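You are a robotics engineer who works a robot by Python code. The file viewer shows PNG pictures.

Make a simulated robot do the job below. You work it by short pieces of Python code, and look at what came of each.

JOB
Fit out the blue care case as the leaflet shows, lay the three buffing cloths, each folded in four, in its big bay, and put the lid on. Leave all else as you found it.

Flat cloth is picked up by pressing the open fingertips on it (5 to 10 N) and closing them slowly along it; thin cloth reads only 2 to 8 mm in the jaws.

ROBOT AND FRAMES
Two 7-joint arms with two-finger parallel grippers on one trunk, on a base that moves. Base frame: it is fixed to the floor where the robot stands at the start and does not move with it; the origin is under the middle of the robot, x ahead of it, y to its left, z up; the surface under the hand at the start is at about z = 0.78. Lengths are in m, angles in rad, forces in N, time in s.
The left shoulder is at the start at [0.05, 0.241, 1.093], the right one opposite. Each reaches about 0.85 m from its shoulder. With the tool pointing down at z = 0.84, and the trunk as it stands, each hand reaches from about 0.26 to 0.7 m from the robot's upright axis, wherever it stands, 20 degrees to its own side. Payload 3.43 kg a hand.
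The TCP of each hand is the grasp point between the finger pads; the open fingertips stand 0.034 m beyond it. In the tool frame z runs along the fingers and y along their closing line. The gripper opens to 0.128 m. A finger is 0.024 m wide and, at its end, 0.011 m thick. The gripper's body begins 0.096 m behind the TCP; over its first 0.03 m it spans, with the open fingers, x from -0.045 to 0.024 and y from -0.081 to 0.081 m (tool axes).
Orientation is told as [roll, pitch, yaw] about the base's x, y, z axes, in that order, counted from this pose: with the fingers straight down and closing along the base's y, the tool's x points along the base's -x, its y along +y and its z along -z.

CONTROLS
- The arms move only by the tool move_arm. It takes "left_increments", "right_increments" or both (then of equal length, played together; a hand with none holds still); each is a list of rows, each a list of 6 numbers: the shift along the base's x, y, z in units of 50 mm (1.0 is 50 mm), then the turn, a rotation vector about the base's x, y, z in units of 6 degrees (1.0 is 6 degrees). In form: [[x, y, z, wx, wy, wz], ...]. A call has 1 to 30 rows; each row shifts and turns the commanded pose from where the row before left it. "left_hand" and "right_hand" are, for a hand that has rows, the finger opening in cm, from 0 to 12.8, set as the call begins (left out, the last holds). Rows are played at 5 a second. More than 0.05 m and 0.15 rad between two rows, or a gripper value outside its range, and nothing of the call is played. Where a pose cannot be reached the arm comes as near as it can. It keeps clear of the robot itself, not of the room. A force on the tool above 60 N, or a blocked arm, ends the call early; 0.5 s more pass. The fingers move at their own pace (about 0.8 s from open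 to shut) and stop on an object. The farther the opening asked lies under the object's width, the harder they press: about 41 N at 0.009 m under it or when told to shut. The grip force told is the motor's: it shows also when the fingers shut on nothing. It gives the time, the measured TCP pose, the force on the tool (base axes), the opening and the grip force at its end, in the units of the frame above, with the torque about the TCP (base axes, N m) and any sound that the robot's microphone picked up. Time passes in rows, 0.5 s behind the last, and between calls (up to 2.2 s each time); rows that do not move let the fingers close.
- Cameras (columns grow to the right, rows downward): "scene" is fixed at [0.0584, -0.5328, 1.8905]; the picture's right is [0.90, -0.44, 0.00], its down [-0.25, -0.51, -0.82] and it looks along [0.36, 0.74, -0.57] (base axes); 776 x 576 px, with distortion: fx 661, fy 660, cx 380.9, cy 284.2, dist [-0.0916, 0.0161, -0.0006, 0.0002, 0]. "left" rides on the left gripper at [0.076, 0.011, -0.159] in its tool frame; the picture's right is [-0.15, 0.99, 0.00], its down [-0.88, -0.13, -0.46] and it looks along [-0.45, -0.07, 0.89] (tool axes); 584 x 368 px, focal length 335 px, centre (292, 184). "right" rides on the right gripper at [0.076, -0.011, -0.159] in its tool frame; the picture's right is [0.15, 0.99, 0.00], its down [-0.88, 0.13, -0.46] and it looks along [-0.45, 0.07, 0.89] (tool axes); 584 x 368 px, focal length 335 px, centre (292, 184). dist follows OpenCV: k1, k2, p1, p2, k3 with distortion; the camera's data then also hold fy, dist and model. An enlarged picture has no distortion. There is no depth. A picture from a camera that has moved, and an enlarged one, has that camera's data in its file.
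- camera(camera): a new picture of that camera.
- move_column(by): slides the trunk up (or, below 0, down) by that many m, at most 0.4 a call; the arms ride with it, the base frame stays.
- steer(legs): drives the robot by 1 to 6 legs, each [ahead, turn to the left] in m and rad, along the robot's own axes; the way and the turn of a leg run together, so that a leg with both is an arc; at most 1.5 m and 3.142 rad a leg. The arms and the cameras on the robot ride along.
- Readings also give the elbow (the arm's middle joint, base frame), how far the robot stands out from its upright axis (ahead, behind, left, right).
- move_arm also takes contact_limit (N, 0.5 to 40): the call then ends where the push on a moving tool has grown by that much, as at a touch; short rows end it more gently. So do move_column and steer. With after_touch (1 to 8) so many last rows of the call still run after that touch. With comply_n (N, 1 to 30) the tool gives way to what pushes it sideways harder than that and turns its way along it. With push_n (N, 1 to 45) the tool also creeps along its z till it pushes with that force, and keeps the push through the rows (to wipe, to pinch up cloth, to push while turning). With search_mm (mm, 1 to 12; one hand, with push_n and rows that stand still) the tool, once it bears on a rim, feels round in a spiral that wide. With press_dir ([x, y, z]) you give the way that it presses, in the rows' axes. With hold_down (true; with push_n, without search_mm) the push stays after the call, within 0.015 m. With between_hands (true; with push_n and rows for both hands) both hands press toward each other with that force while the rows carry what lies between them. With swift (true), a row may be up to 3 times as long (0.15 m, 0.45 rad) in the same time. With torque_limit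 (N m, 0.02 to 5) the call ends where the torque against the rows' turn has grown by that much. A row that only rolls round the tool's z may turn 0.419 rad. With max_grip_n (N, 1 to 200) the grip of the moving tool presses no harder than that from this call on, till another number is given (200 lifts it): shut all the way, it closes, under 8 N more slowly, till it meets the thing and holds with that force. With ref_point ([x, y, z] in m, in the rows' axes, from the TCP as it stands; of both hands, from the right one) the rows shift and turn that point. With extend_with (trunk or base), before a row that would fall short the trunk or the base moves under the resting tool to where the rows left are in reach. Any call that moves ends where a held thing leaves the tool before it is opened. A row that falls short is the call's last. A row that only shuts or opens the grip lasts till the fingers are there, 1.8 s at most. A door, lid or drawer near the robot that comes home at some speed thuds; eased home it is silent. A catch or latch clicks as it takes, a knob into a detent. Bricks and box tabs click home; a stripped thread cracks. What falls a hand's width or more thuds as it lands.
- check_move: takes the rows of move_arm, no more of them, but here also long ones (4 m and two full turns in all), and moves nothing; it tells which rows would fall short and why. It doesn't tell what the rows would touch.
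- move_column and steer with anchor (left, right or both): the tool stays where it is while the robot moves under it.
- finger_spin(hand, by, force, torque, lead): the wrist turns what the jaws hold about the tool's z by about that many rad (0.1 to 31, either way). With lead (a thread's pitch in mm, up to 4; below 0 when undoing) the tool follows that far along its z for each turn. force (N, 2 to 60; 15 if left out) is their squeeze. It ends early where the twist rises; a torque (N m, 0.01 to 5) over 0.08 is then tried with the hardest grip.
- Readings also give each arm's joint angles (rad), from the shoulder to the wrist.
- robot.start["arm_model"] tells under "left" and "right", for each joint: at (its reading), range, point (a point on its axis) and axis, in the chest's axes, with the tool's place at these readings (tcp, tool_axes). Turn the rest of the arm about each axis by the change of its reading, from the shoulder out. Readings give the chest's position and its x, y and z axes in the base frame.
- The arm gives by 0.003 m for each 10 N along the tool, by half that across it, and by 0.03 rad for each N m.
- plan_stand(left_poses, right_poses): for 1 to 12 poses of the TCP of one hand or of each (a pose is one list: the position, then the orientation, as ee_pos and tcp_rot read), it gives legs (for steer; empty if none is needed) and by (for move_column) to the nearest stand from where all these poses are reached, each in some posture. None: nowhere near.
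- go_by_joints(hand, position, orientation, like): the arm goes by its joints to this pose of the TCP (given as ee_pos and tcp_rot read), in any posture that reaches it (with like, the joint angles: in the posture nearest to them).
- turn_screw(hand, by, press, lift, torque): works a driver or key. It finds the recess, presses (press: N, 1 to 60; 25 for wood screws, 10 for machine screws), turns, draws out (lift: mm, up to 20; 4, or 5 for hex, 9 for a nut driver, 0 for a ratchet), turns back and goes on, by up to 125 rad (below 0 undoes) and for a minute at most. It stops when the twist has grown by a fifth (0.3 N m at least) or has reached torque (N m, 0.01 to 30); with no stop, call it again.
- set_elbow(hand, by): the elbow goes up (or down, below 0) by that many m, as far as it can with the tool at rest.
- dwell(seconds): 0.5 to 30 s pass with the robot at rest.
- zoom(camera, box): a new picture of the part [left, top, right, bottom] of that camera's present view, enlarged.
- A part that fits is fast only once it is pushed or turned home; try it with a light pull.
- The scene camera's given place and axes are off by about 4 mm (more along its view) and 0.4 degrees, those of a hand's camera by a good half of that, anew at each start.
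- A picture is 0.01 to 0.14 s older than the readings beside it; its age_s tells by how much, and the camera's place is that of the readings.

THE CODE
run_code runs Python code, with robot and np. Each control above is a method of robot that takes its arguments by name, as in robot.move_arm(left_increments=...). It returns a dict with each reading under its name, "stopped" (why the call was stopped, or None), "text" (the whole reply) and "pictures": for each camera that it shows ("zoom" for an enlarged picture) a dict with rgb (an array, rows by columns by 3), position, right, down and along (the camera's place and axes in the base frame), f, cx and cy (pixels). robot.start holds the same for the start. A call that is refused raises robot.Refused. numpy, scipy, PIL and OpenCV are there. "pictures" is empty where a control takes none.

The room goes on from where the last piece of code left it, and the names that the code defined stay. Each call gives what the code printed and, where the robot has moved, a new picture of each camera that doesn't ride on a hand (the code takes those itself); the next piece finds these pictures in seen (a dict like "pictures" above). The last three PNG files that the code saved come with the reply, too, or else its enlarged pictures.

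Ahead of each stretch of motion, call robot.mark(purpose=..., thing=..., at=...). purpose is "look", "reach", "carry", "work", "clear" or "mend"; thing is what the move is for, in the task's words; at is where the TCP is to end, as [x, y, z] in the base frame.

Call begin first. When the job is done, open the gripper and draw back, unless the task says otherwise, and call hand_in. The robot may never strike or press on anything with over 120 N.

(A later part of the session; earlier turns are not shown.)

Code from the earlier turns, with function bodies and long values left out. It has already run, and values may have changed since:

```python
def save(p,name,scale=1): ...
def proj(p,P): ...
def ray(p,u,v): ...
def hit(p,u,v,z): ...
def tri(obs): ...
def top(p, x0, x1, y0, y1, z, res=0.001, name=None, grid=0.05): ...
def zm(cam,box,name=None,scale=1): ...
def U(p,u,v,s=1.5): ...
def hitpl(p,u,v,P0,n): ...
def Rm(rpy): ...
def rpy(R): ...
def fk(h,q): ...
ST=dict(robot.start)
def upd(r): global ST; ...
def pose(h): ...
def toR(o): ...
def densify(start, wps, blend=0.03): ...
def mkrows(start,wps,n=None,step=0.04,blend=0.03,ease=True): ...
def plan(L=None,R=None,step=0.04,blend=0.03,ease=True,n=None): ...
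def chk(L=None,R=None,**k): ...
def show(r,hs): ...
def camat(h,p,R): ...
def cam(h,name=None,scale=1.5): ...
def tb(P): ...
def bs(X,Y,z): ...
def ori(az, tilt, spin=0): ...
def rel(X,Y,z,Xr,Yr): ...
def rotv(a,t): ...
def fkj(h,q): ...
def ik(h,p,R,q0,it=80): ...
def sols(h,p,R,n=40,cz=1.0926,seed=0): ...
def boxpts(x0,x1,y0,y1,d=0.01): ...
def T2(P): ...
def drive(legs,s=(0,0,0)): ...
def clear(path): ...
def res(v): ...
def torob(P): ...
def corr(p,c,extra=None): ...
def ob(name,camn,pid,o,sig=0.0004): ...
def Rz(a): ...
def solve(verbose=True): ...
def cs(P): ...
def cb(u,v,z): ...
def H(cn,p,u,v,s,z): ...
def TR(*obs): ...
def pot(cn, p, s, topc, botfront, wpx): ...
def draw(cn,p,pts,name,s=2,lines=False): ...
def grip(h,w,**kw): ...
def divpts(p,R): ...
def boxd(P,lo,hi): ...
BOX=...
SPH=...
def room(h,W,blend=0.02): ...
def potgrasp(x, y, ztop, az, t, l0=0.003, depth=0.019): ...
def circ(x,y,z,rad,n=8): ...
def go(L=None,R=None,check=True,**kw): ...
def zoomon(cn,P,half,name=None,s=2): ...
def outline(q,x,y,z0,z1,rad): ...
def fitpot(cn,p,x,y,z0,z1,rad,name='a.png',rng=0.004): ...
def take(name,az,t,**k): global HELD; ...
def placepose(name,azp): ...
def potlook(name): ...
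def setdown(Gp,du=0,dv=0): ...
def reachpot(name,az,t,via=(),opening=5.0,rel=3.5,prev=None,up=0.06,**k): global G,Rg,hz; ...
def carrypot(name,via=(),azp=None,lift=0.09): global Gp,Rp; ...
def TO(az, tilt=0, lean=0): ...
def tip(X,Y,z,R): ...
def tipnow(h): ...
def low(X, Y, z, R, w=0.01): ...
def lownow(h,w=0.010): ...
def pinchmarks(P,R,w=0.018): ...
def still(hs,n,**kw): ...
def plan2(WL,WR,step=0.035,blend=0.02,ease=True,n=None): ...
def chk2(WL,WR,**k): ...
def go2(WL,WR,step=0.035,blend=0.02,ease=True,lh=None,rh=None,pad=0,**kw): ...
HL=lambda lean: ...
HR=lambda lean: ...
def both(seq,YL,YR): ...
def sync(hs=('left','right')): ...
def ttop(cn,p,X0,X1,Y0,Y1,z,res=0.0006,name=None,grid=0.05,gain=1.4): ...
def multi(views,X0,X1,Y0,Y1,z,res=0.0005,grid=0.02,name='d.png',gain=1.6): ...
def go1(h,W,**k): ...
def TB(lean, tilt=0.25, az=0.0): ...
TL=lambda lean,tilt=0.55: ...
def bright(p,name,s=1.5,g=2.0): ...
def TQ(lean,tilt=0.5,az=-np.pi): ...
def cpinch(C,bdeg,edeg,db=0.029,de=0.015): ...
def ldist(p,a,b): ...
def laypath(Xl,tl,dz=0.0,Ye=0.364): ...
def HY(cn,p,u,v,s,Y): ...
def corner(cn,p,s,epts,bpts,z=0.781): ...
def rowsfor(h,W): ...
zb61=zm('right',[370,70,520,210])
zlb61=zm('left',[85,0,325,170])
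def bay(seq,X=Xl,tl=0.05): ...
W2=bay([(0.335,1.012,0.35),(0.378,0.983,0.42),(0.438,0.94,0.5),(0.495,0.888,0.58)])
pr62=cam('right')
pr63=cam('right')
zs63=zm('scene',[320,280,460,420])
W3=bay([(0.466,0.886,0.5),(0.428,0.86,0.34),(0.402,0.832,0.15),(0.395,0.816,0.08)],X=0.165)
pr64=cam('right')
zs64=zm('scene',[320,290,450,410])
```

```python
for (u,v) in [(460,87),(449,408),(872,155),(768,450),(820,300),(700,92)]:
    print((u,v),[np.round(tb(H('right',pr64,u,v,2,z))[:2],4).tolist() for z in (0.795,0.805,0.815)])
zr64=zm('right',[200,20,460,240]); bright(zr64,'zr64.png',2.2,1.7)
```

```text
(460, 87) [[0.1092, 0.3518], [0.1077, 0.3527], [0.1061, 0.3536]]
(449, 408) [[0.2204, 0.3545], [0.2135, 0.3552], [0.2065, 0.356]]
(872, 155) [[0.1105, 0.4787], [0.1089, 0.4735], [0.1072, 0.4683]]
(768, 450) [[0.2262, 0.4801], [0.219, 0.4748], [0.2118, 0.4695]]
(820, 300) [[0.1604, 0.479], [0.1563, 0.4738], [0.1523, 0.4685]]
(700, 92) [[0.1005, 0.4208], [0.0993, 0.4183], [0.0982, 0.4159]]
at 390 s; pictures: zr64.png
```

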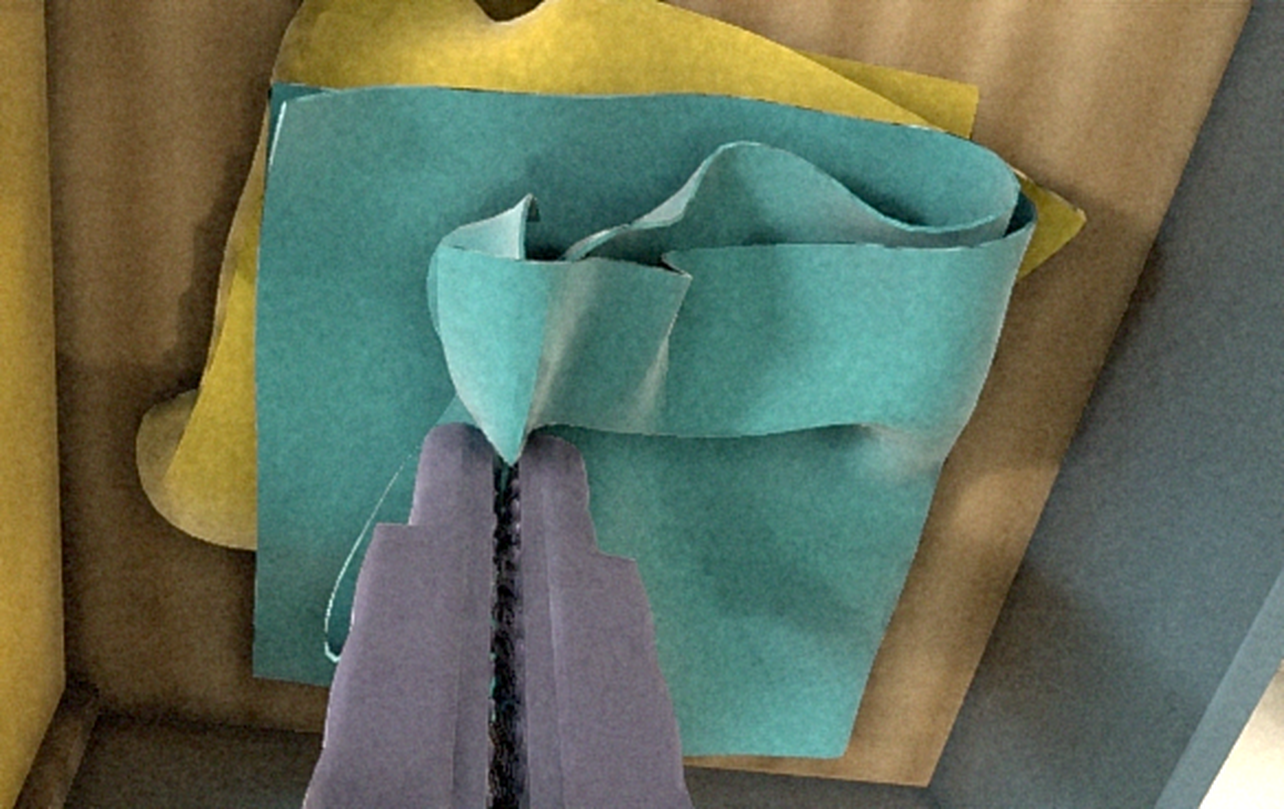

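```python
robot.mark(purpose='work',thing='teal buffing cloth',at=list(map(float,tip(0.165,0.375,0.797,TB(0.03,0.05,0))[0])))
r=go(R=[tip(0.165,0.395,0.803,TB(0.02,0.04,0))],step=0.007)
r=still(['right'],4,push_n=4,press_dir=[0,0,-1])
dY=bs(0,-1,0)-bs(0,0,0)
for w in (1.5,2.9,4.2):
    rows=[[float(dY[0]*0.0065/0.05),float(dY[1]*0.0065/0.05),0,0,0,0]]
    r=robot.move_arm(right_increments=rows,push_n=4,press_dir=[0,0,-1],right_hand=w); ST.update(r)
    print(w,r['stopped'],r['right_wrist_force'],r['right_width'],tipnow('right'))
sync(['right'])
zr65=zm('right',[180,20,460,240]); bright(zr65,'zr65.png',2.2,1.7)
```

```text
t=391.0 stop=None
 r p=[0.6045, 0.5974, 0.8366] o=[0.012, -0.042, -0.089] F=[0.9, 0.5, 0.5] T=[-0.15, 0.15, 0.1] w=0.0025 g=41.1 el=[0.59, 0.309, 1.165] q=[1.82, -0.14, -1.86, 1.64, -1.38, 1.24, -1.42] 
  chest [0.2591, 0.5156, 1.096] ["right joints allow a turn about the tool's z of: [3.316, -1.571]", 'stops so far: 1']
t=392.0 stop=None
 r p=[0.6053, 0.597, 0.8332] o=[0.012, -0.042, -0.089] F=[0.6, 1.4, 1.6] T=[-0.29, 0.1, 0.1] w=0.0025 g=40.3 el=[0.591, 0.309, 1.163] q=[1.81, -0.14, -1.86, 1.64, -1.39, 1.23, -1.42] 
  chest [0.2591, 0.5156, 1.096] ["right joints allow a turn about the tool's z of: [3.316, -1.571]", 'stops so far: 1']
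{'right': array([0.1628, 0.3942, 0.7991])}
1.5 None [1.2, 1.5, 0.5] 0.0154 [0.1654 0.3875 0.7983]
2.9 None [0.9, 1.8, -0.7] 0.0294 [0.1654 0.3809 0.7985]
4.2 None [1.0, 2.2, -0.4] 0.0423 [0.1651 0.375  0.7985]
at 395 s; pictures: scene, zr65.png
```

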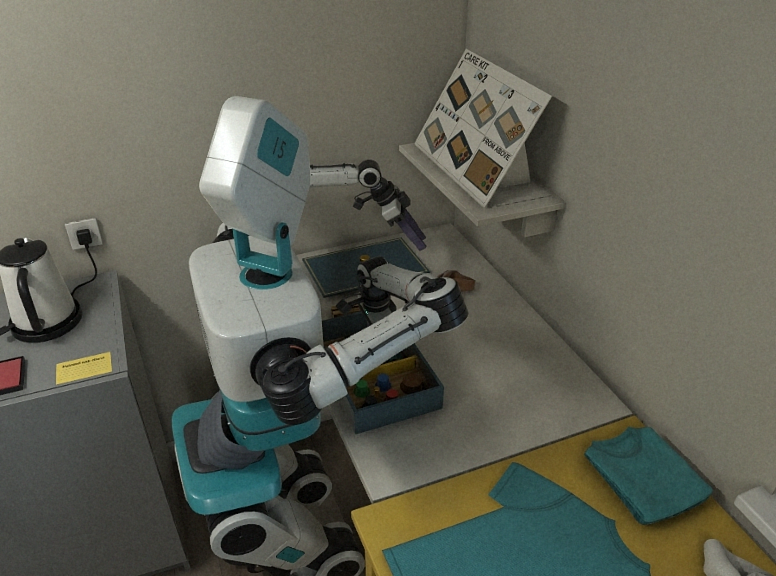

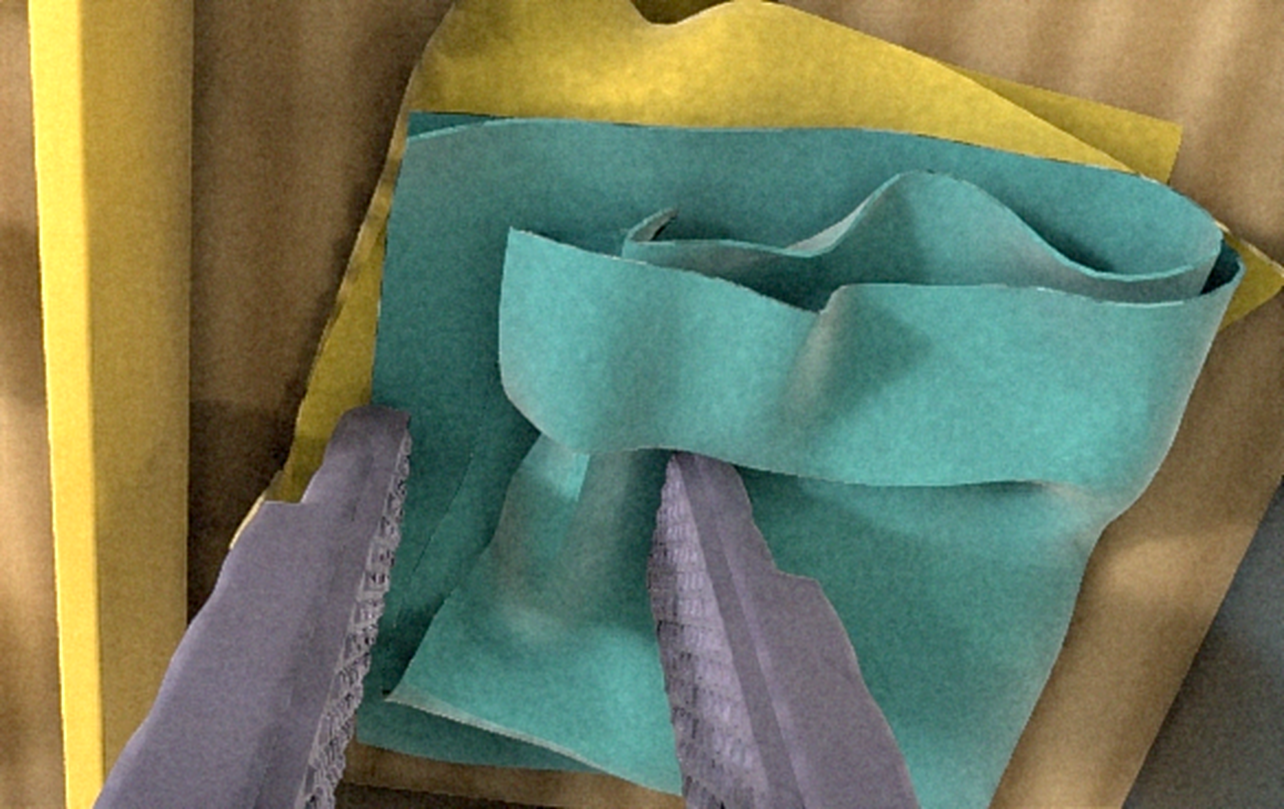

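```python
sync()
R=TB(0.05,0.04,0)
W=[tip(0.165,0.375,0.83,TB(0.02,0.04,0)),tip(0.165,0.372,0.90,R)]
robot.mark(purpose='clear',thing='teal buffing cloth',at=list(map(float,W[-1][0])))
r=go(R=W,step=0.02)
pr66=cam('right'); bright(pr66,'a.png',2.2,1.4)
zr66=zm('right',(100,30,480,300)); bright(zr66,'b.png',2.0,1.4)
print(tipnow('right'))
```

```text
t=396.4 stop=None
 r p=[0.6025, 0.5735, 0.9338] o=[0.037, -0.042, -0.089] F=[1.2, 0.7, -2.1] T=[-0.11, 0.14, 0.03] w=0.0423 g=0.1 el=[0.578, 0.268, 1.211] q=[1.96, -0.0, -1.69, 1.72, -1.25, 1.38, -1.46] 
  chest [0.2591, 0.5156, 1.096] ["right joints allow a turn about the tool's z of: [4.538, -1.571]", 'stops so far: 1']
[0.1649 0.3714 0.8999]
at 396 s; pictures: scene, a.png, b.png
```

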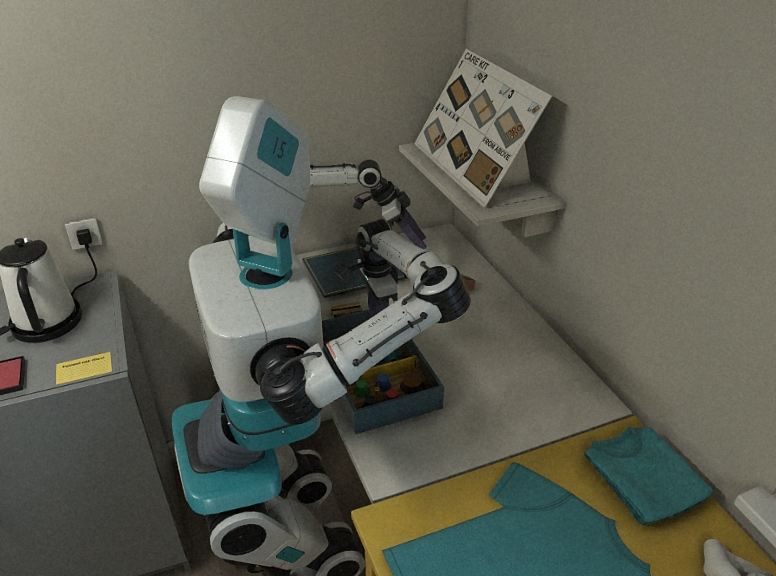

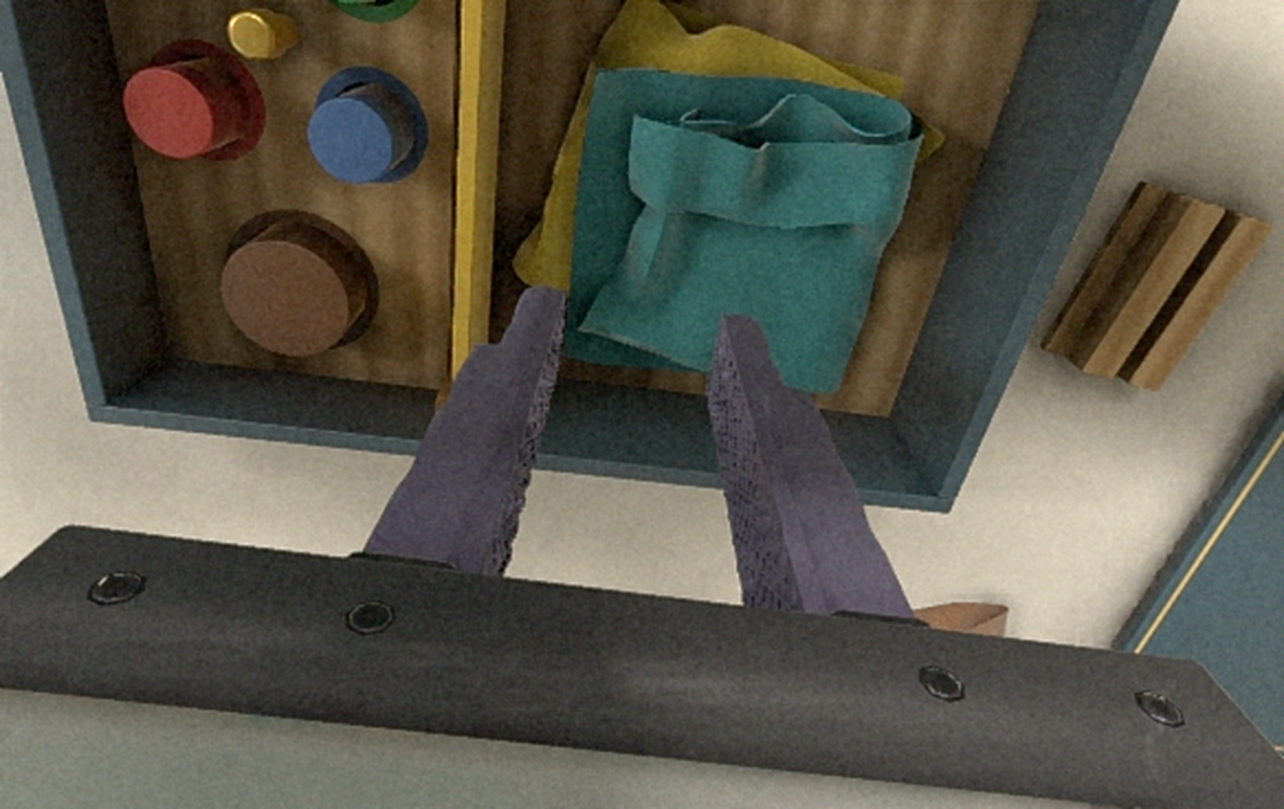

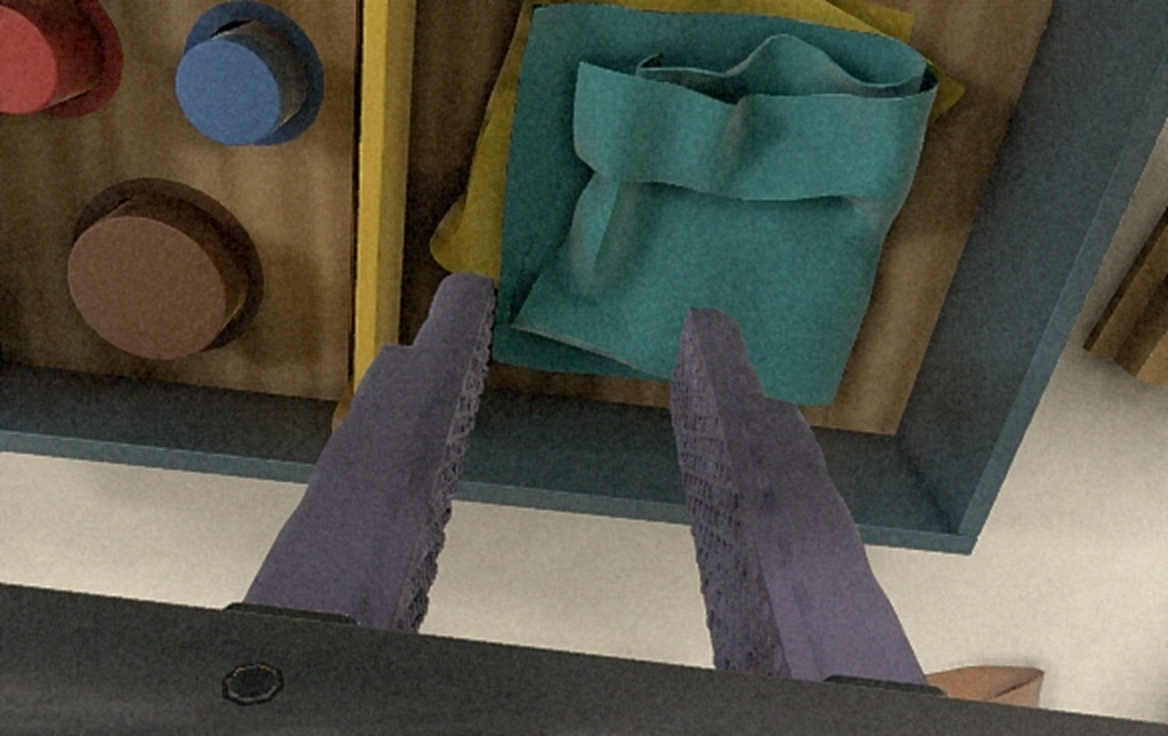

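```python
for n,(u,v) in dict(lowc=(597,70),lowfar=(566,358),topc=(634,115),inner=(697,112),inner2=(681,122),topfar=(580,330),foldn=(922,135),foldf=(838,390),hump=(797,95),pleatL=(632,190),pleatL2=(648,205),pleatR=(885,228)).items():
    print(n,[np.round(tb(H('right',pr66,u,v,2.2,z)),3).tolist() for z in (0.795,0.805,0.815)])
z1=zm('right',(255,15,435,130)); bright(z1,'a.png',2.2,1.5)
pl66=cam('left'); bright(pl66,'b.png',2.2,1.4)
print(z1['rgb'].shape)
```

```text
lowc [[0.108, 0.35, 0.795], [0.107, 0.35, 0.805], [0.106, 0.35, 0.815]]
lowfar [[0.225, 0.351, 0.795], [0.22, 0.351, 0.805], [0.215, 0.351, 0.815]]
topc [[0.121, 0.366, 0.795], [0.119, 0.365, 0.805], [0.118, 0.365, 0.815]]
inner [[0.116, 0.389, 0.795], [0.115, 0.388, 0.805], [0.114, 0.386, 0.815]]
inner2 [[0.121, 0.384, 0.795], [0.119, 0.383, 0.805], [0.118, 0.382, 0.815]]
topfar [[0.211, 0.355, 0.795], [0.206, 0.355, 0.805], [0.202, 0.355, 0.815]]
foldn [[0.112, 0.476, 0.795], [0.11, 0.472, 0.805], [0.109, 0.468, 0.815]]
foldf [[0.224, 0.475, 0.795], [0.219, 0.471, 0.805], [0.214, 0.467, 0.815]]
hump [[0.105, 0.425, 0.795], [0.104, 0.422, 0.805], [0.103, 0.42, 0.815]]
pleatL [[0.148, 0.369, 0.795], [0.146, 0.368, 0.805], [0.144, 0.368, 0.815]]
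pleatL2 [[0.153, 0.376, 0.795], [0.151, 0.375, 0.805], [0.148, 0.375, 0.815]]
pleatR [[0.148, 0.473, 0.795], [0.146, 0.469, 0.805], [0.144, 0.465, 0.815]]
(368, 584, 3)
at 396 s; pictures: a.png, b.png
```

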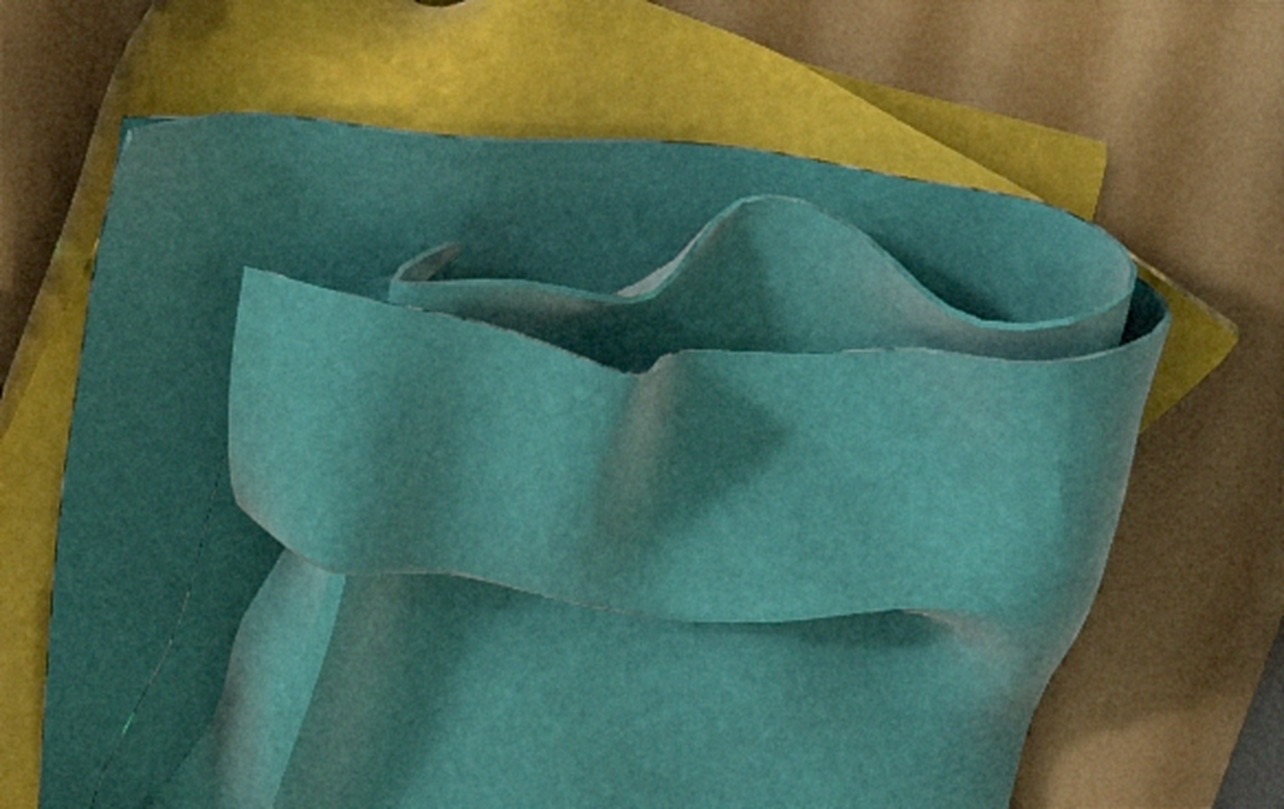

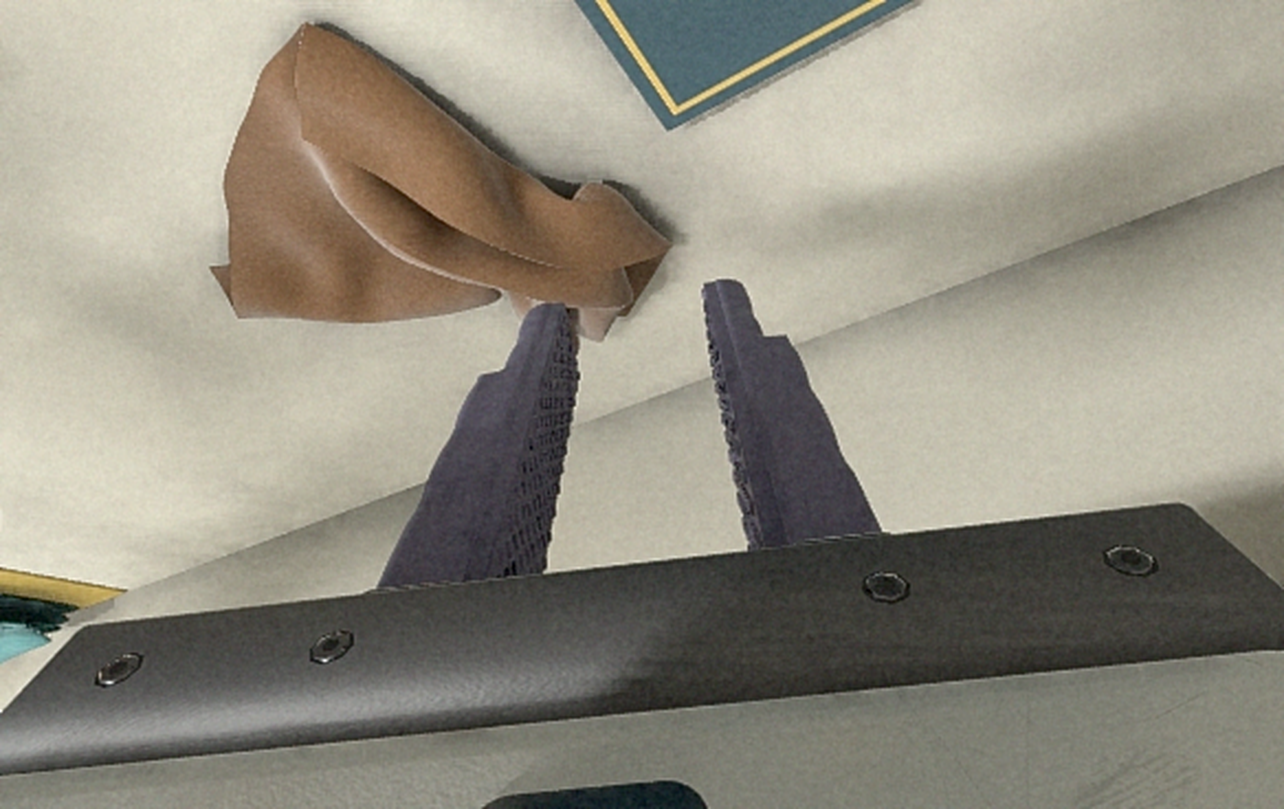

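```python
bright(zr65,'a.png',2.2,1.5); print(tb(zr65['position']),tb(z1['position']))
zs=zm('scene',(330,290,460,390)); bright(zs,'b.png',1.6,1.6)
```

```text
[0.0808 0.3617 0.9888] [0.0805 0.3535 1.0898]
at 396 s; pictures: a.png, b.png
```

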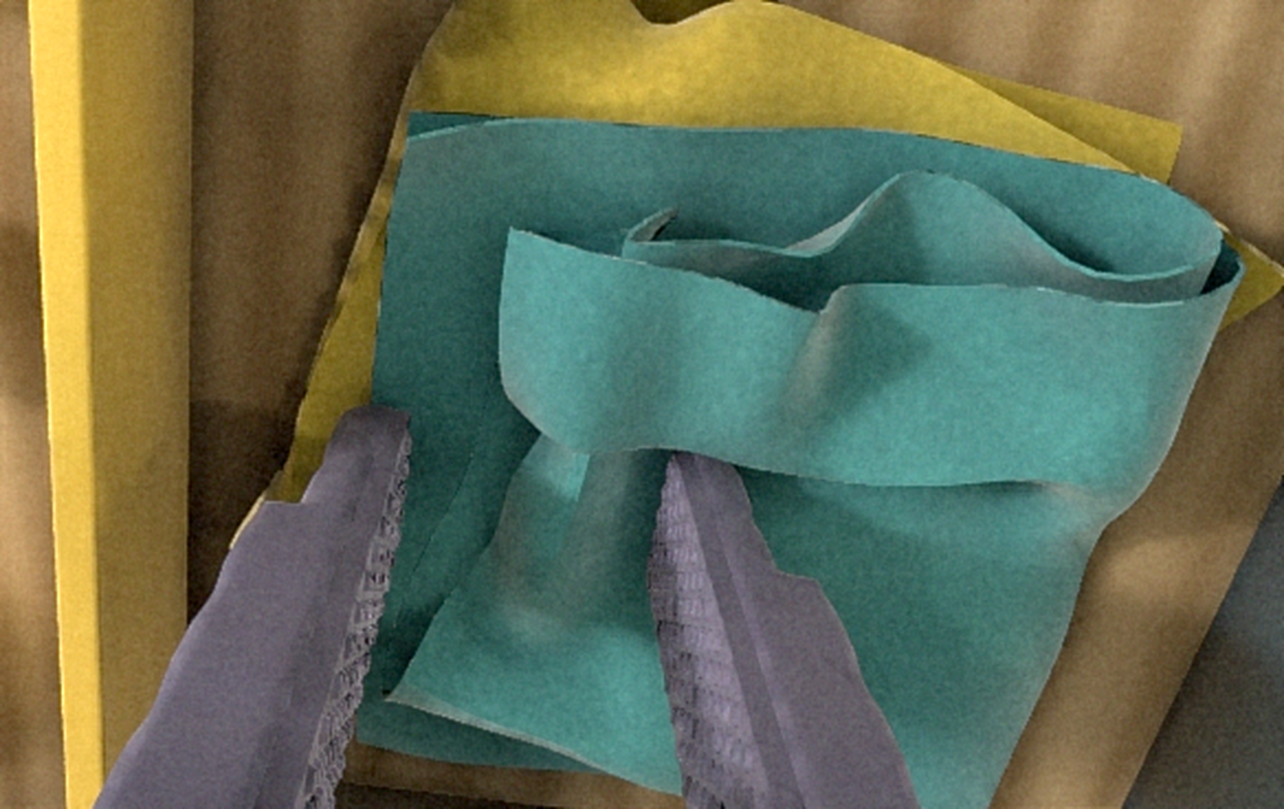

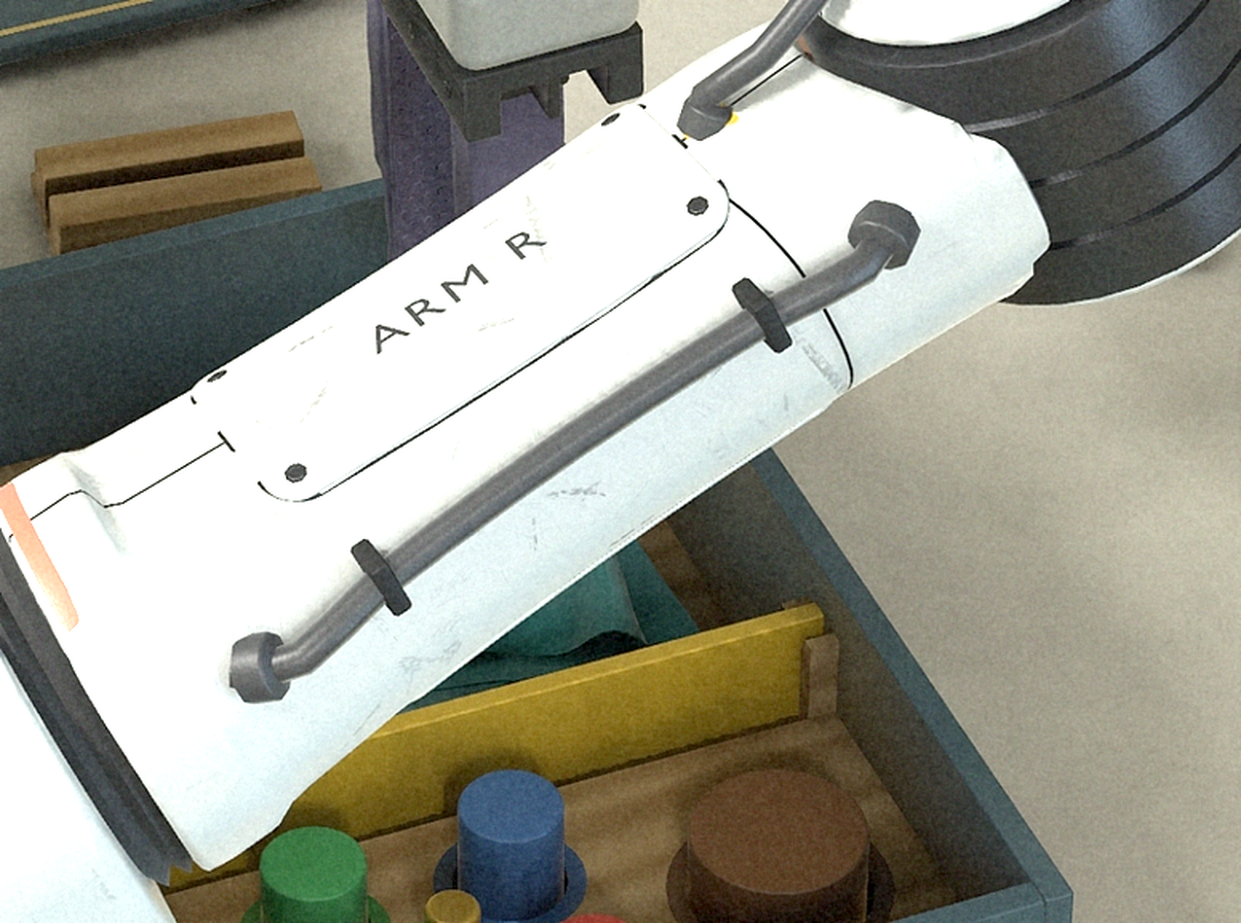

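```python
prs=dict(lowc=((410,113),(123,117)),topc=((511,229),(245,266)),innertip=((675,208),(459,243)),innercurl=((625,243),(391,283)),kink=((818,312),(632,372)),kink2=((838,287),(672,352)),hump=((920,172),(770,196)),fold=((1243,268),(1169,315)),pleatL=((505,392),(237,503)),ycorner=((1181,127),(1105,143)),dip=((800,252),(632,298)),inval=((1130,278),(1010,325)))
for n,(a,b) in prs.items():
    t=TR(('right',zr65,*a,2.2),('right',z1,*b,2.2)); print(n,np.round(tb(t[0]),3),np.round(t[1],4))
```

```text
lowc [0.105 0.35  0.817] [[ 0.4  0.6]
 [-0.5 -0.8]]
topc [0.119 0.365 0.814] [[ 0.3  0.2]
 [-0.4 -0.2]]
innertip [0.114 0.389 0.804] [[ 1.6 -0.2]
 [-2.   0.2]]
innercurl [0.118 0.381 0.814] [[ 0.7  0. ]
 [-0.9 -0. ]]
kink [0.123 0.41  0.816] [[ 0.1 -0. ]
 [-0.1  0. ]]
kink2 [0.124 0.418 0.795] [[ 1.2 -0.7]
 [-1.6  0.9]]
hump [0.105 0.425 0.794] [[ 0.8 -0.9]
 [-1.   1.1]]
fold [0.109 0.47  0.811] [[ 0.2 -0.3]
 [-0.2  0.4]]
pleatL [0.148 0.369 0.798] [[ 1.3  0.4]
 [-1.7 -0.6]]
ycorner [0.094 0.465 0.787] [[ 0.1 -0.2]
 [-0.1  0.3]]
dip [0.118 0.411 0.798] [[ 3.3 -1.4]
 [-4.2  2. ]]
inval [0.111 0.448 0.822] [[-0.7  0.8]
 [ 0.7 -1. ]]
at 396 s; pictures: none, as the robot has not moved
```

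```python
zlb66=zm('left',(75,0,335,164)); bright(zlb66,'a.png',2.2,1.3)
bright(zb61,'b.png',2.2,1.4); bright(zlb61,'c.png',2.2,1.3)
print(tb(zlb66['position']),tb(zb61['position']),tb(zlb61['position']))
```

```text
[0.2693 0.7639 1.018 ] [0.2743 0.2326 1.2612] [0.2693 0.7639 1.0181]
at 396 s; pictures: a.png, b.png, c.png
```

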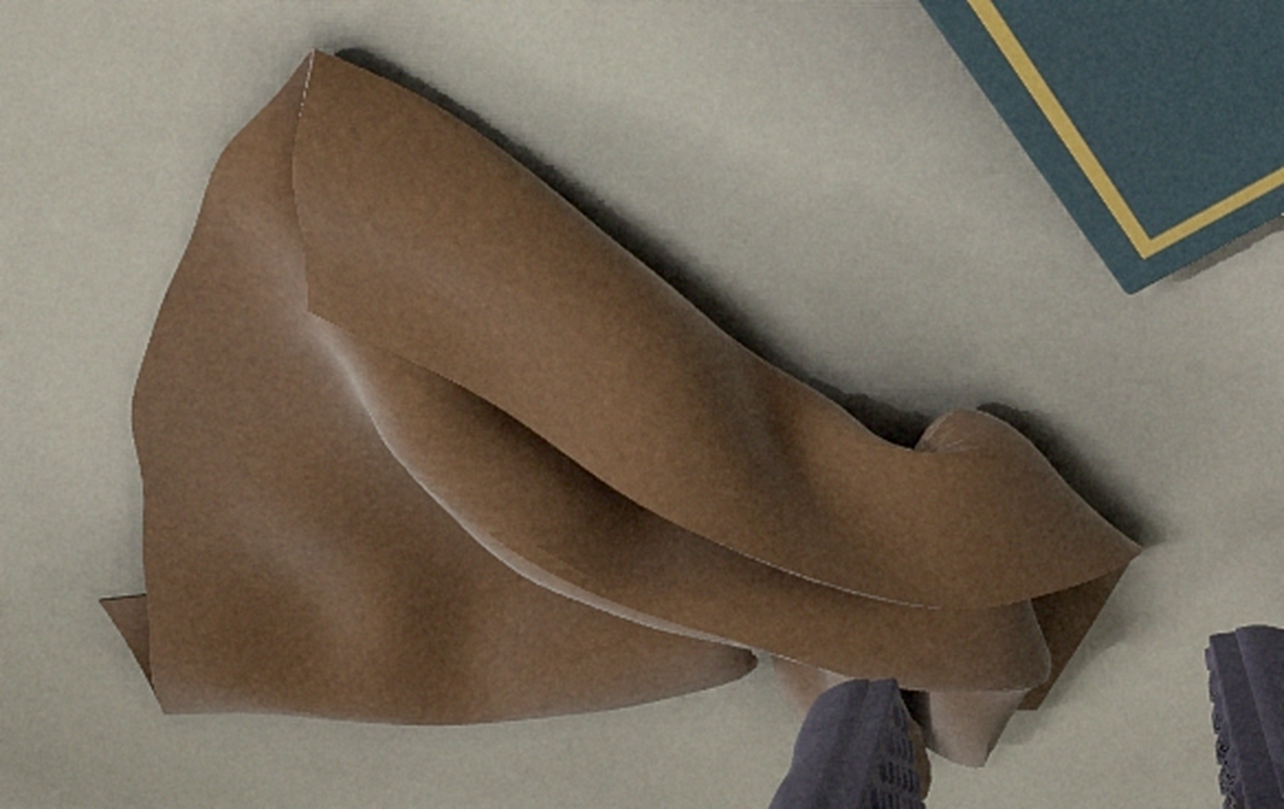

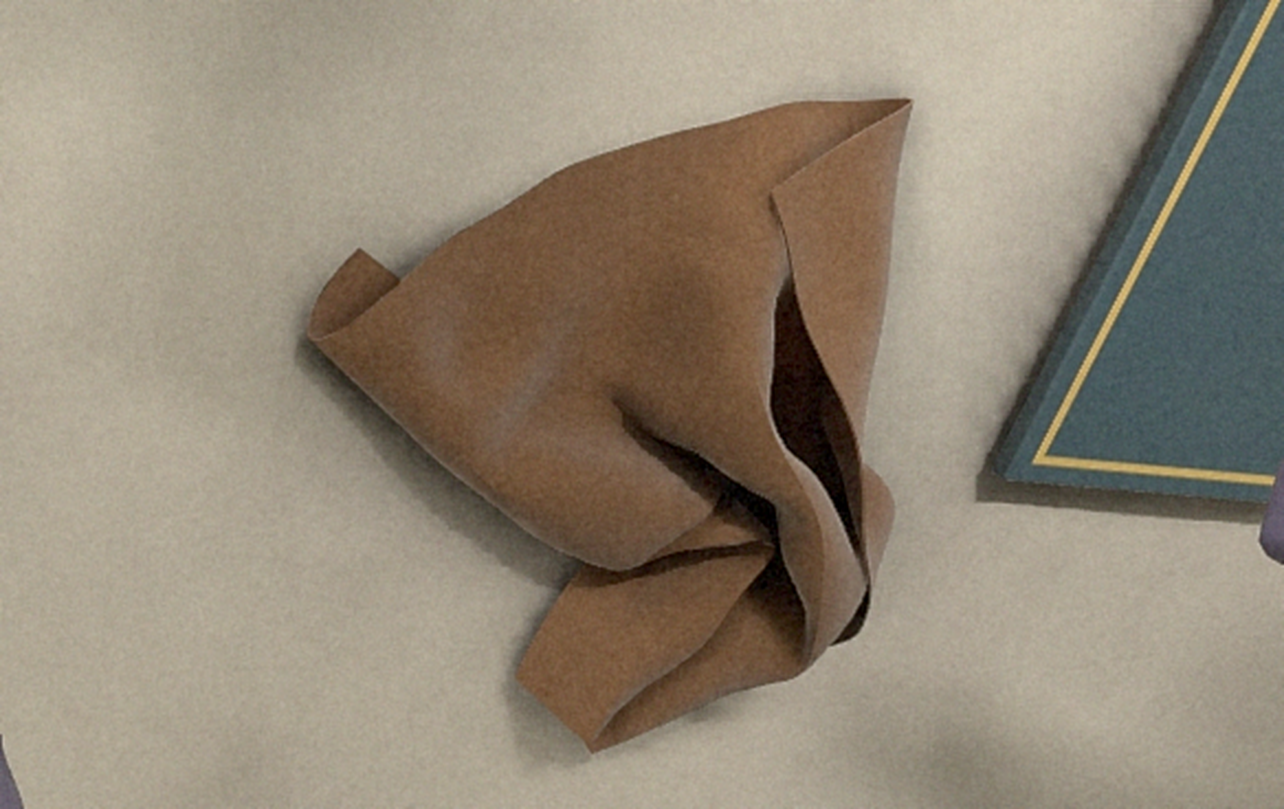

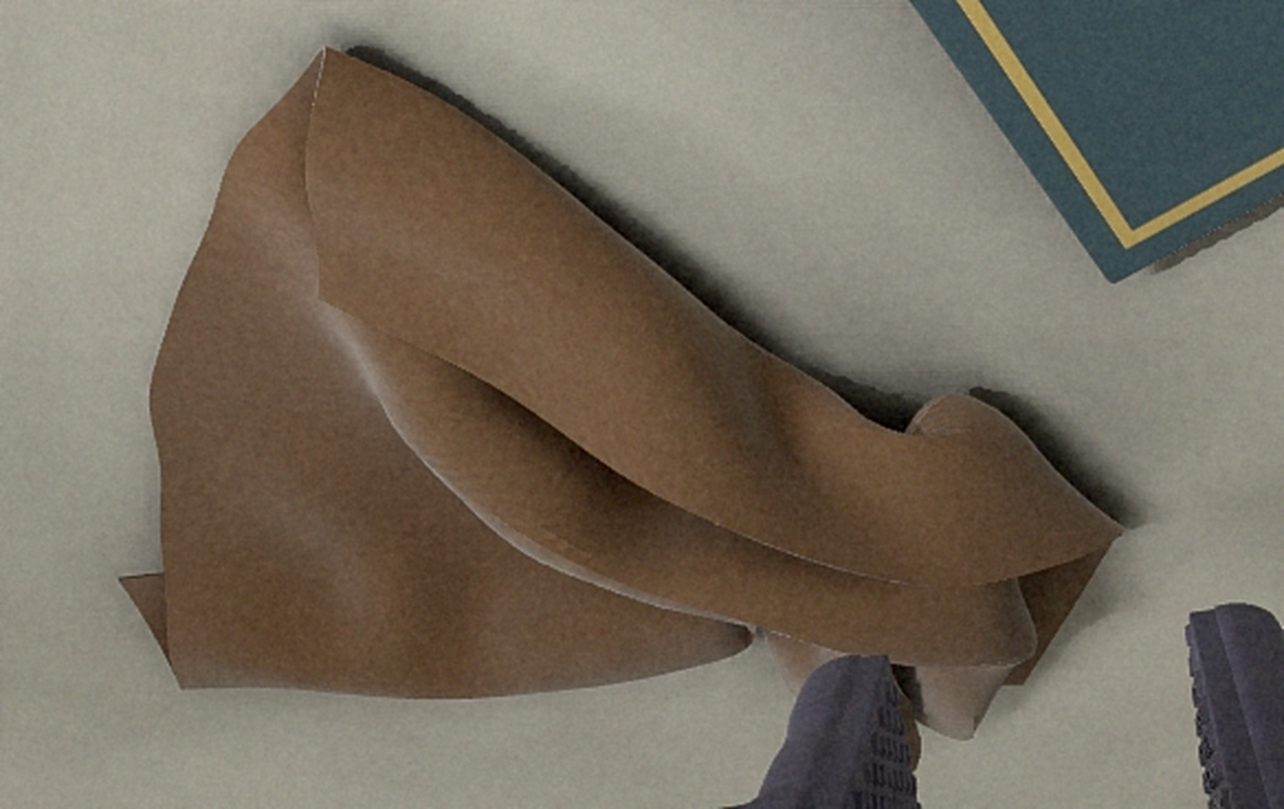

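```python
for n,(a,b) in dict(A=((307,312),(772,191)),ftip=((316,50),(912,100)),B=((99,599),(359,249)),Bfold=((165,713),(310,335)),C2=((980,765),(593,752)),Dfold=((1142,548),(869,590)),D=((1038,708),(835,645))).items():
    t=TR(('left',zlb66,*a,2.2),('right',zb61,*b,2.2)); print(n,np.round(tb(t[0]),3),np.round(t[1],1).tolist())
for u,v in [(500,408),(650,510),(800,578),(940,607)]:
    print('edgeL',[np.round(tb(H('left',zlb66,u,v,2.2,z)),3).tolist() for z in (0.79,0.81,0.83)])
for u,v in [(795,285),(825,365),(858,450),(862,540)]:
    print('edgeR',[np.round(tb(H('right',zb61,u,v,2.2,z)),3).tolist() for z in (0.79,0.81,0.83)])
multi([('left',zlb66),('right',zb61)],0.32,0.60,0.44,0.72,0.79,res=0.0004,name='a.png',gain=1.4)
```

```text
A [0.381 0.585 0.793] [[-0.7, -0.6], [-0.0, 0.5]]
ftip [0.355 0.618 0.786] [[-0.7, -0.7], [-0.1, 0.5]]
B [0.413 0.482 0.78 ] [[0.2, 0.1], [-0.0, -0.1]]
Bfold [0.436 0.471 0.789] [[-1.7, -1.3], [0.1, 1.5]]
C2 [0.558 0.602 0.794] [[0.3, 0.3], [-0.1, -0.3]]
Dfold [0.499 0.671 0.798] [[-10.0, -10.9], [3.4, 9.0]]
D [0.503 0.644 0.824] [[-6.9, -7.5], [2.6, 6.5]]
edgeL [[0.415, 0.592, 0.79], [0.403, 0.607, 0.81], [0.39, 0.622, 0.83]]
edgeL [[0.45, 0.596, 0.79], [0.434, 0.61, 0.81], [0.418, 0.625, 0.83]]
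edgeL [[0.482, 0.606, 0.79], [0.464, 0.62, 0.81], [0.445, 0.634, 0.83]]
edgeL [[0.507, 0.624, 0.79], [0.487, 0.637, 0.81], [0.466, 0.649, 0.83]]
edgeR [[0.406, 0.605, 0.79], [0.4, 0.589, 0.81], [0.395, 0.573, 0.83]]
edgeR [[0.428, 0.625, 0.79], [0.421, 0.608, 0.81], [0.415, 0.592, 0.83]]
edgeR [[0.452, 0.648, 0.79], [0.444, 0.63, 0.81], [0.437, 0.612, 0.83]]
edgeR [[0.48, 0.663, 0.79], [0.472, 0.645, 0.81], [0.463, 0.626, 0.83]]
at 396 s; pictures: a.png
```

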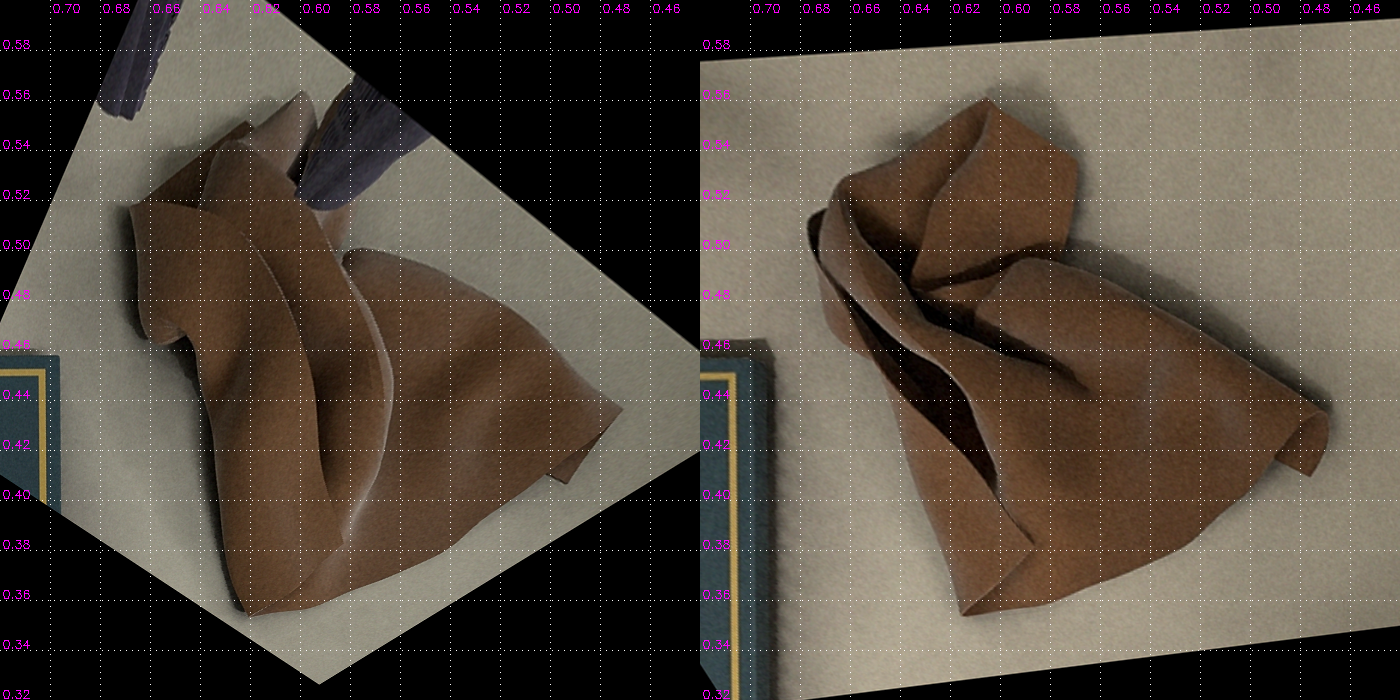

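```python
RA=TO(np.radians(-68),0.0,0.0)
WL=[tip(0.405,0.635,0.87,TO(-1.0,0.15,0.03)),tip(0.398,0.608,0.835,RA)]
WR=[tip(0.20,0.31,0.94,TO(-0.3,-0.05,0.03)),tip(0.33,0.14,0.95,TO(-1.2,-0.3,0.1)),tip(0.37,0.07,0.92,TO(-np.pi/2,-0.55,0.15))]
print(chk(L=WL,R=WR),room('left',WL+[tip(0.398,0.608,0.784,RA)]))
RL=TO(np.radians(-75),0.1,0.6)
P=[tip(0.398,0.608,0.784,RA),tip(0.41,0.60,0.85,TO(np.radians(-68),0.03,0.3)),tip(0.46,0.55,0.915,TO(np.radians(-72),0.1,0.62)),tip(0.51,0.44,0.92,TO(np.radians(-78),0.2,0.68)),tip(0.50,0.33,0.87,TO(np.radians(-80),0.3,0.45)),tip(0.46,0.26,0.81,TO(np.radians(-82),0.35,0.2)),tip(0.45,0.245,0.79,TO(np.radians(-82),0.35,0.12))]
print(chk(L=WL+P),room('left',WL+P))
```

```text
every row is in reach {'shelf': -0.028}
every row is in reach {'shelf': -0.028, 'br1': 0.053}
at 396 s; pictures: scene
```

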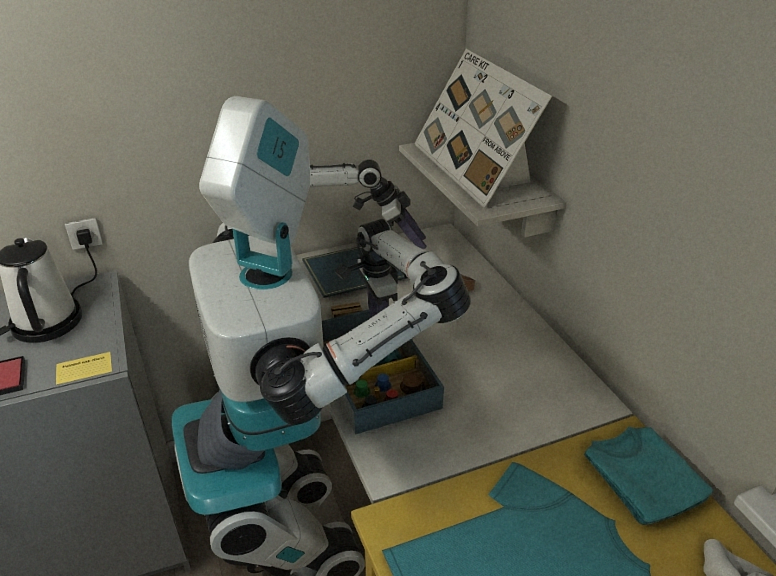

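```python
print(SPH,BOX)
def clr(p,R):
    out={}
    for c,rad in SPH:
        P=tb(p+R@np.array(c))
        for k,(lo,hi) in BOX.items(): out[k]=min(out.get(k,9),round(float(boxd(P,lo,hi)-rad),3))
    return out['shelf']
for azd in (-68,-60):
  for tl in (0,0.2,0.35,0.5):
    for le in (0,0.06,0.12):
        R=TO(np.radians(azd),tl,le)
        print(azd,tl,le,clr(*tip(0.398,0.608,0.784,R)),clr(*tip(0.39,0.612,0.82,R)),'dz',round(0.04*R[2,1],4))
```

```text
[((0, 0, -0.236), 0.05), ((0, 0, -0.19), 0.047), ((-0.02, 0, -0.15), 0.05), ((-0.01, 0.055, -0.115), 0.038), ((-0.01, -0.055, -0.115), 0.038), ((0.082, 0, -0.172), 0.03), ((0, 0, 0.02), 0.02)] {'shelf': ([0.41, 0.372, 1.128], [0.66, 0.842, 1.45]), 'br1': ([0.565, 0.4, 1.048], [0.66, 0.425, 1.13]), 'br2': ([0.565, 0.79, 1.048], [0.66, 0.815, 1.13]), 'wall': ([0.654, -2, 0], [1, 2, 3]), 'wallL': ([-2, 0.931, 0], [1, 2, 3])}
-68 0 0 0.025 -0.007 dz 0.0
-68 0 0.06 0.03 0.003 dz 0.0022
-68 0 0.12 0.038 0.016 dz 0.0044
-68 0.2 0 0.036 0.009 dz 0.0
-68 0.2 0.06 0.044 0.022 dz 0.0022
-68 0.2 0.12 0.055 0.036 dz 0.0044
-68 0.35 0 0.052 0.027 dz 0.0
-68 0.35 0.06 0.062 0.04 dz 0.0022
-68 0.35 0.12 0.073 0.054 dz 0.0044
-68 0.5 0 0.073 0.049 dz 0.0
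-68 0.5 0.06 0.083 0.061 dz 0.0022
-68 0.5 0.12 0.095 0.074 dz 0.0044
-60 0 0 0.025 -0.007 dz 0.0
-60 0 0.06 0.03 0.003 dz 0.0021
-60 0 0.12 0.038 0.016 dz 0.0041
-60 0.2 0 0.038 0.014 dz 0.0
-60 0.2 0.06 0.048 0.027 dz 0.0021
-60 0.2 0.12 0.06 0.042 dz 0.0041
-60 0.35 0 0.058 0.036 dz 0.0
-60 0.35 0.06 0.069 0.05 dz 0.0021
-60 0.35 0.12 0.082 0.064 dz 0.0041
-60 0.5 0 0.082 0.061 dz 0.0
-60 0.5 0.06 0.094 0.074 dz 0.0021
-60 0.5 0.12 0.107 0.088 dz 0.0041
at 396 s; pictures: none, as the robot has not moved
```

```python
RA=TO(np.radians(-68),0.25,0.03)
WL=[tip(0.402,0.635,0.86,TO(-0.95,0.38,0.08)),low(0.395,0.612,0.825,RA)]
print(chk(L=WL,R=WR),room('left',WL),room('right',WR))
robot.mark(purpose='reach',thing='brown buffing cloth',at=list(map(float,low(0.396,0.612,0.786,RA)[0])))
r=go(L=WL,R=WR,lh=4.0,rh=4.0,step=0.035)
pl67=cam('left'); bright(pl67,'a.png',2.2,1.3)
pr67=cam('right'); bright(pr67,'b.png',1.5,1.3)
```

```text
every row is in reach {'shelf': 0.01} {}
t=400.3 stop=None
 l p=[0.8533, 0.7927, 0.8606] o=[0.031, -0.264, -1.278] F=[-0.9, 2.6, 0.1] T=[-0.41, -0.04, 0.18] w=0.0406 g=0.1 el=[0.553, 0.966, 1.119] q=[1.71, 0.9, -1.82, 1.3, 1.87, -1.26, -0.84]
 r p=[0.7766, 0.2388, 0.9484] o=[0.16, 0.541, -1.565] F=[0.7, 1.4, -2.1] T=[-0.19, 0.07, 0.1] w=0.0395 g=0.0 el=[0.458, 0.014, 1.141] q=[1.83, 0.96, -1.78, 1.48, -0.98, 1.23, -1.18] 
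  chest [0.2591, 0.5157, 1.095] ["left joints allow a turn about the tool's z of: [2.094, -4.014]", "right joints allow a turn about the tool's z of: [4.363, -1.92]", 'stops so far: 1']
at 400 s; pictures: scene, a.png, b.png
```

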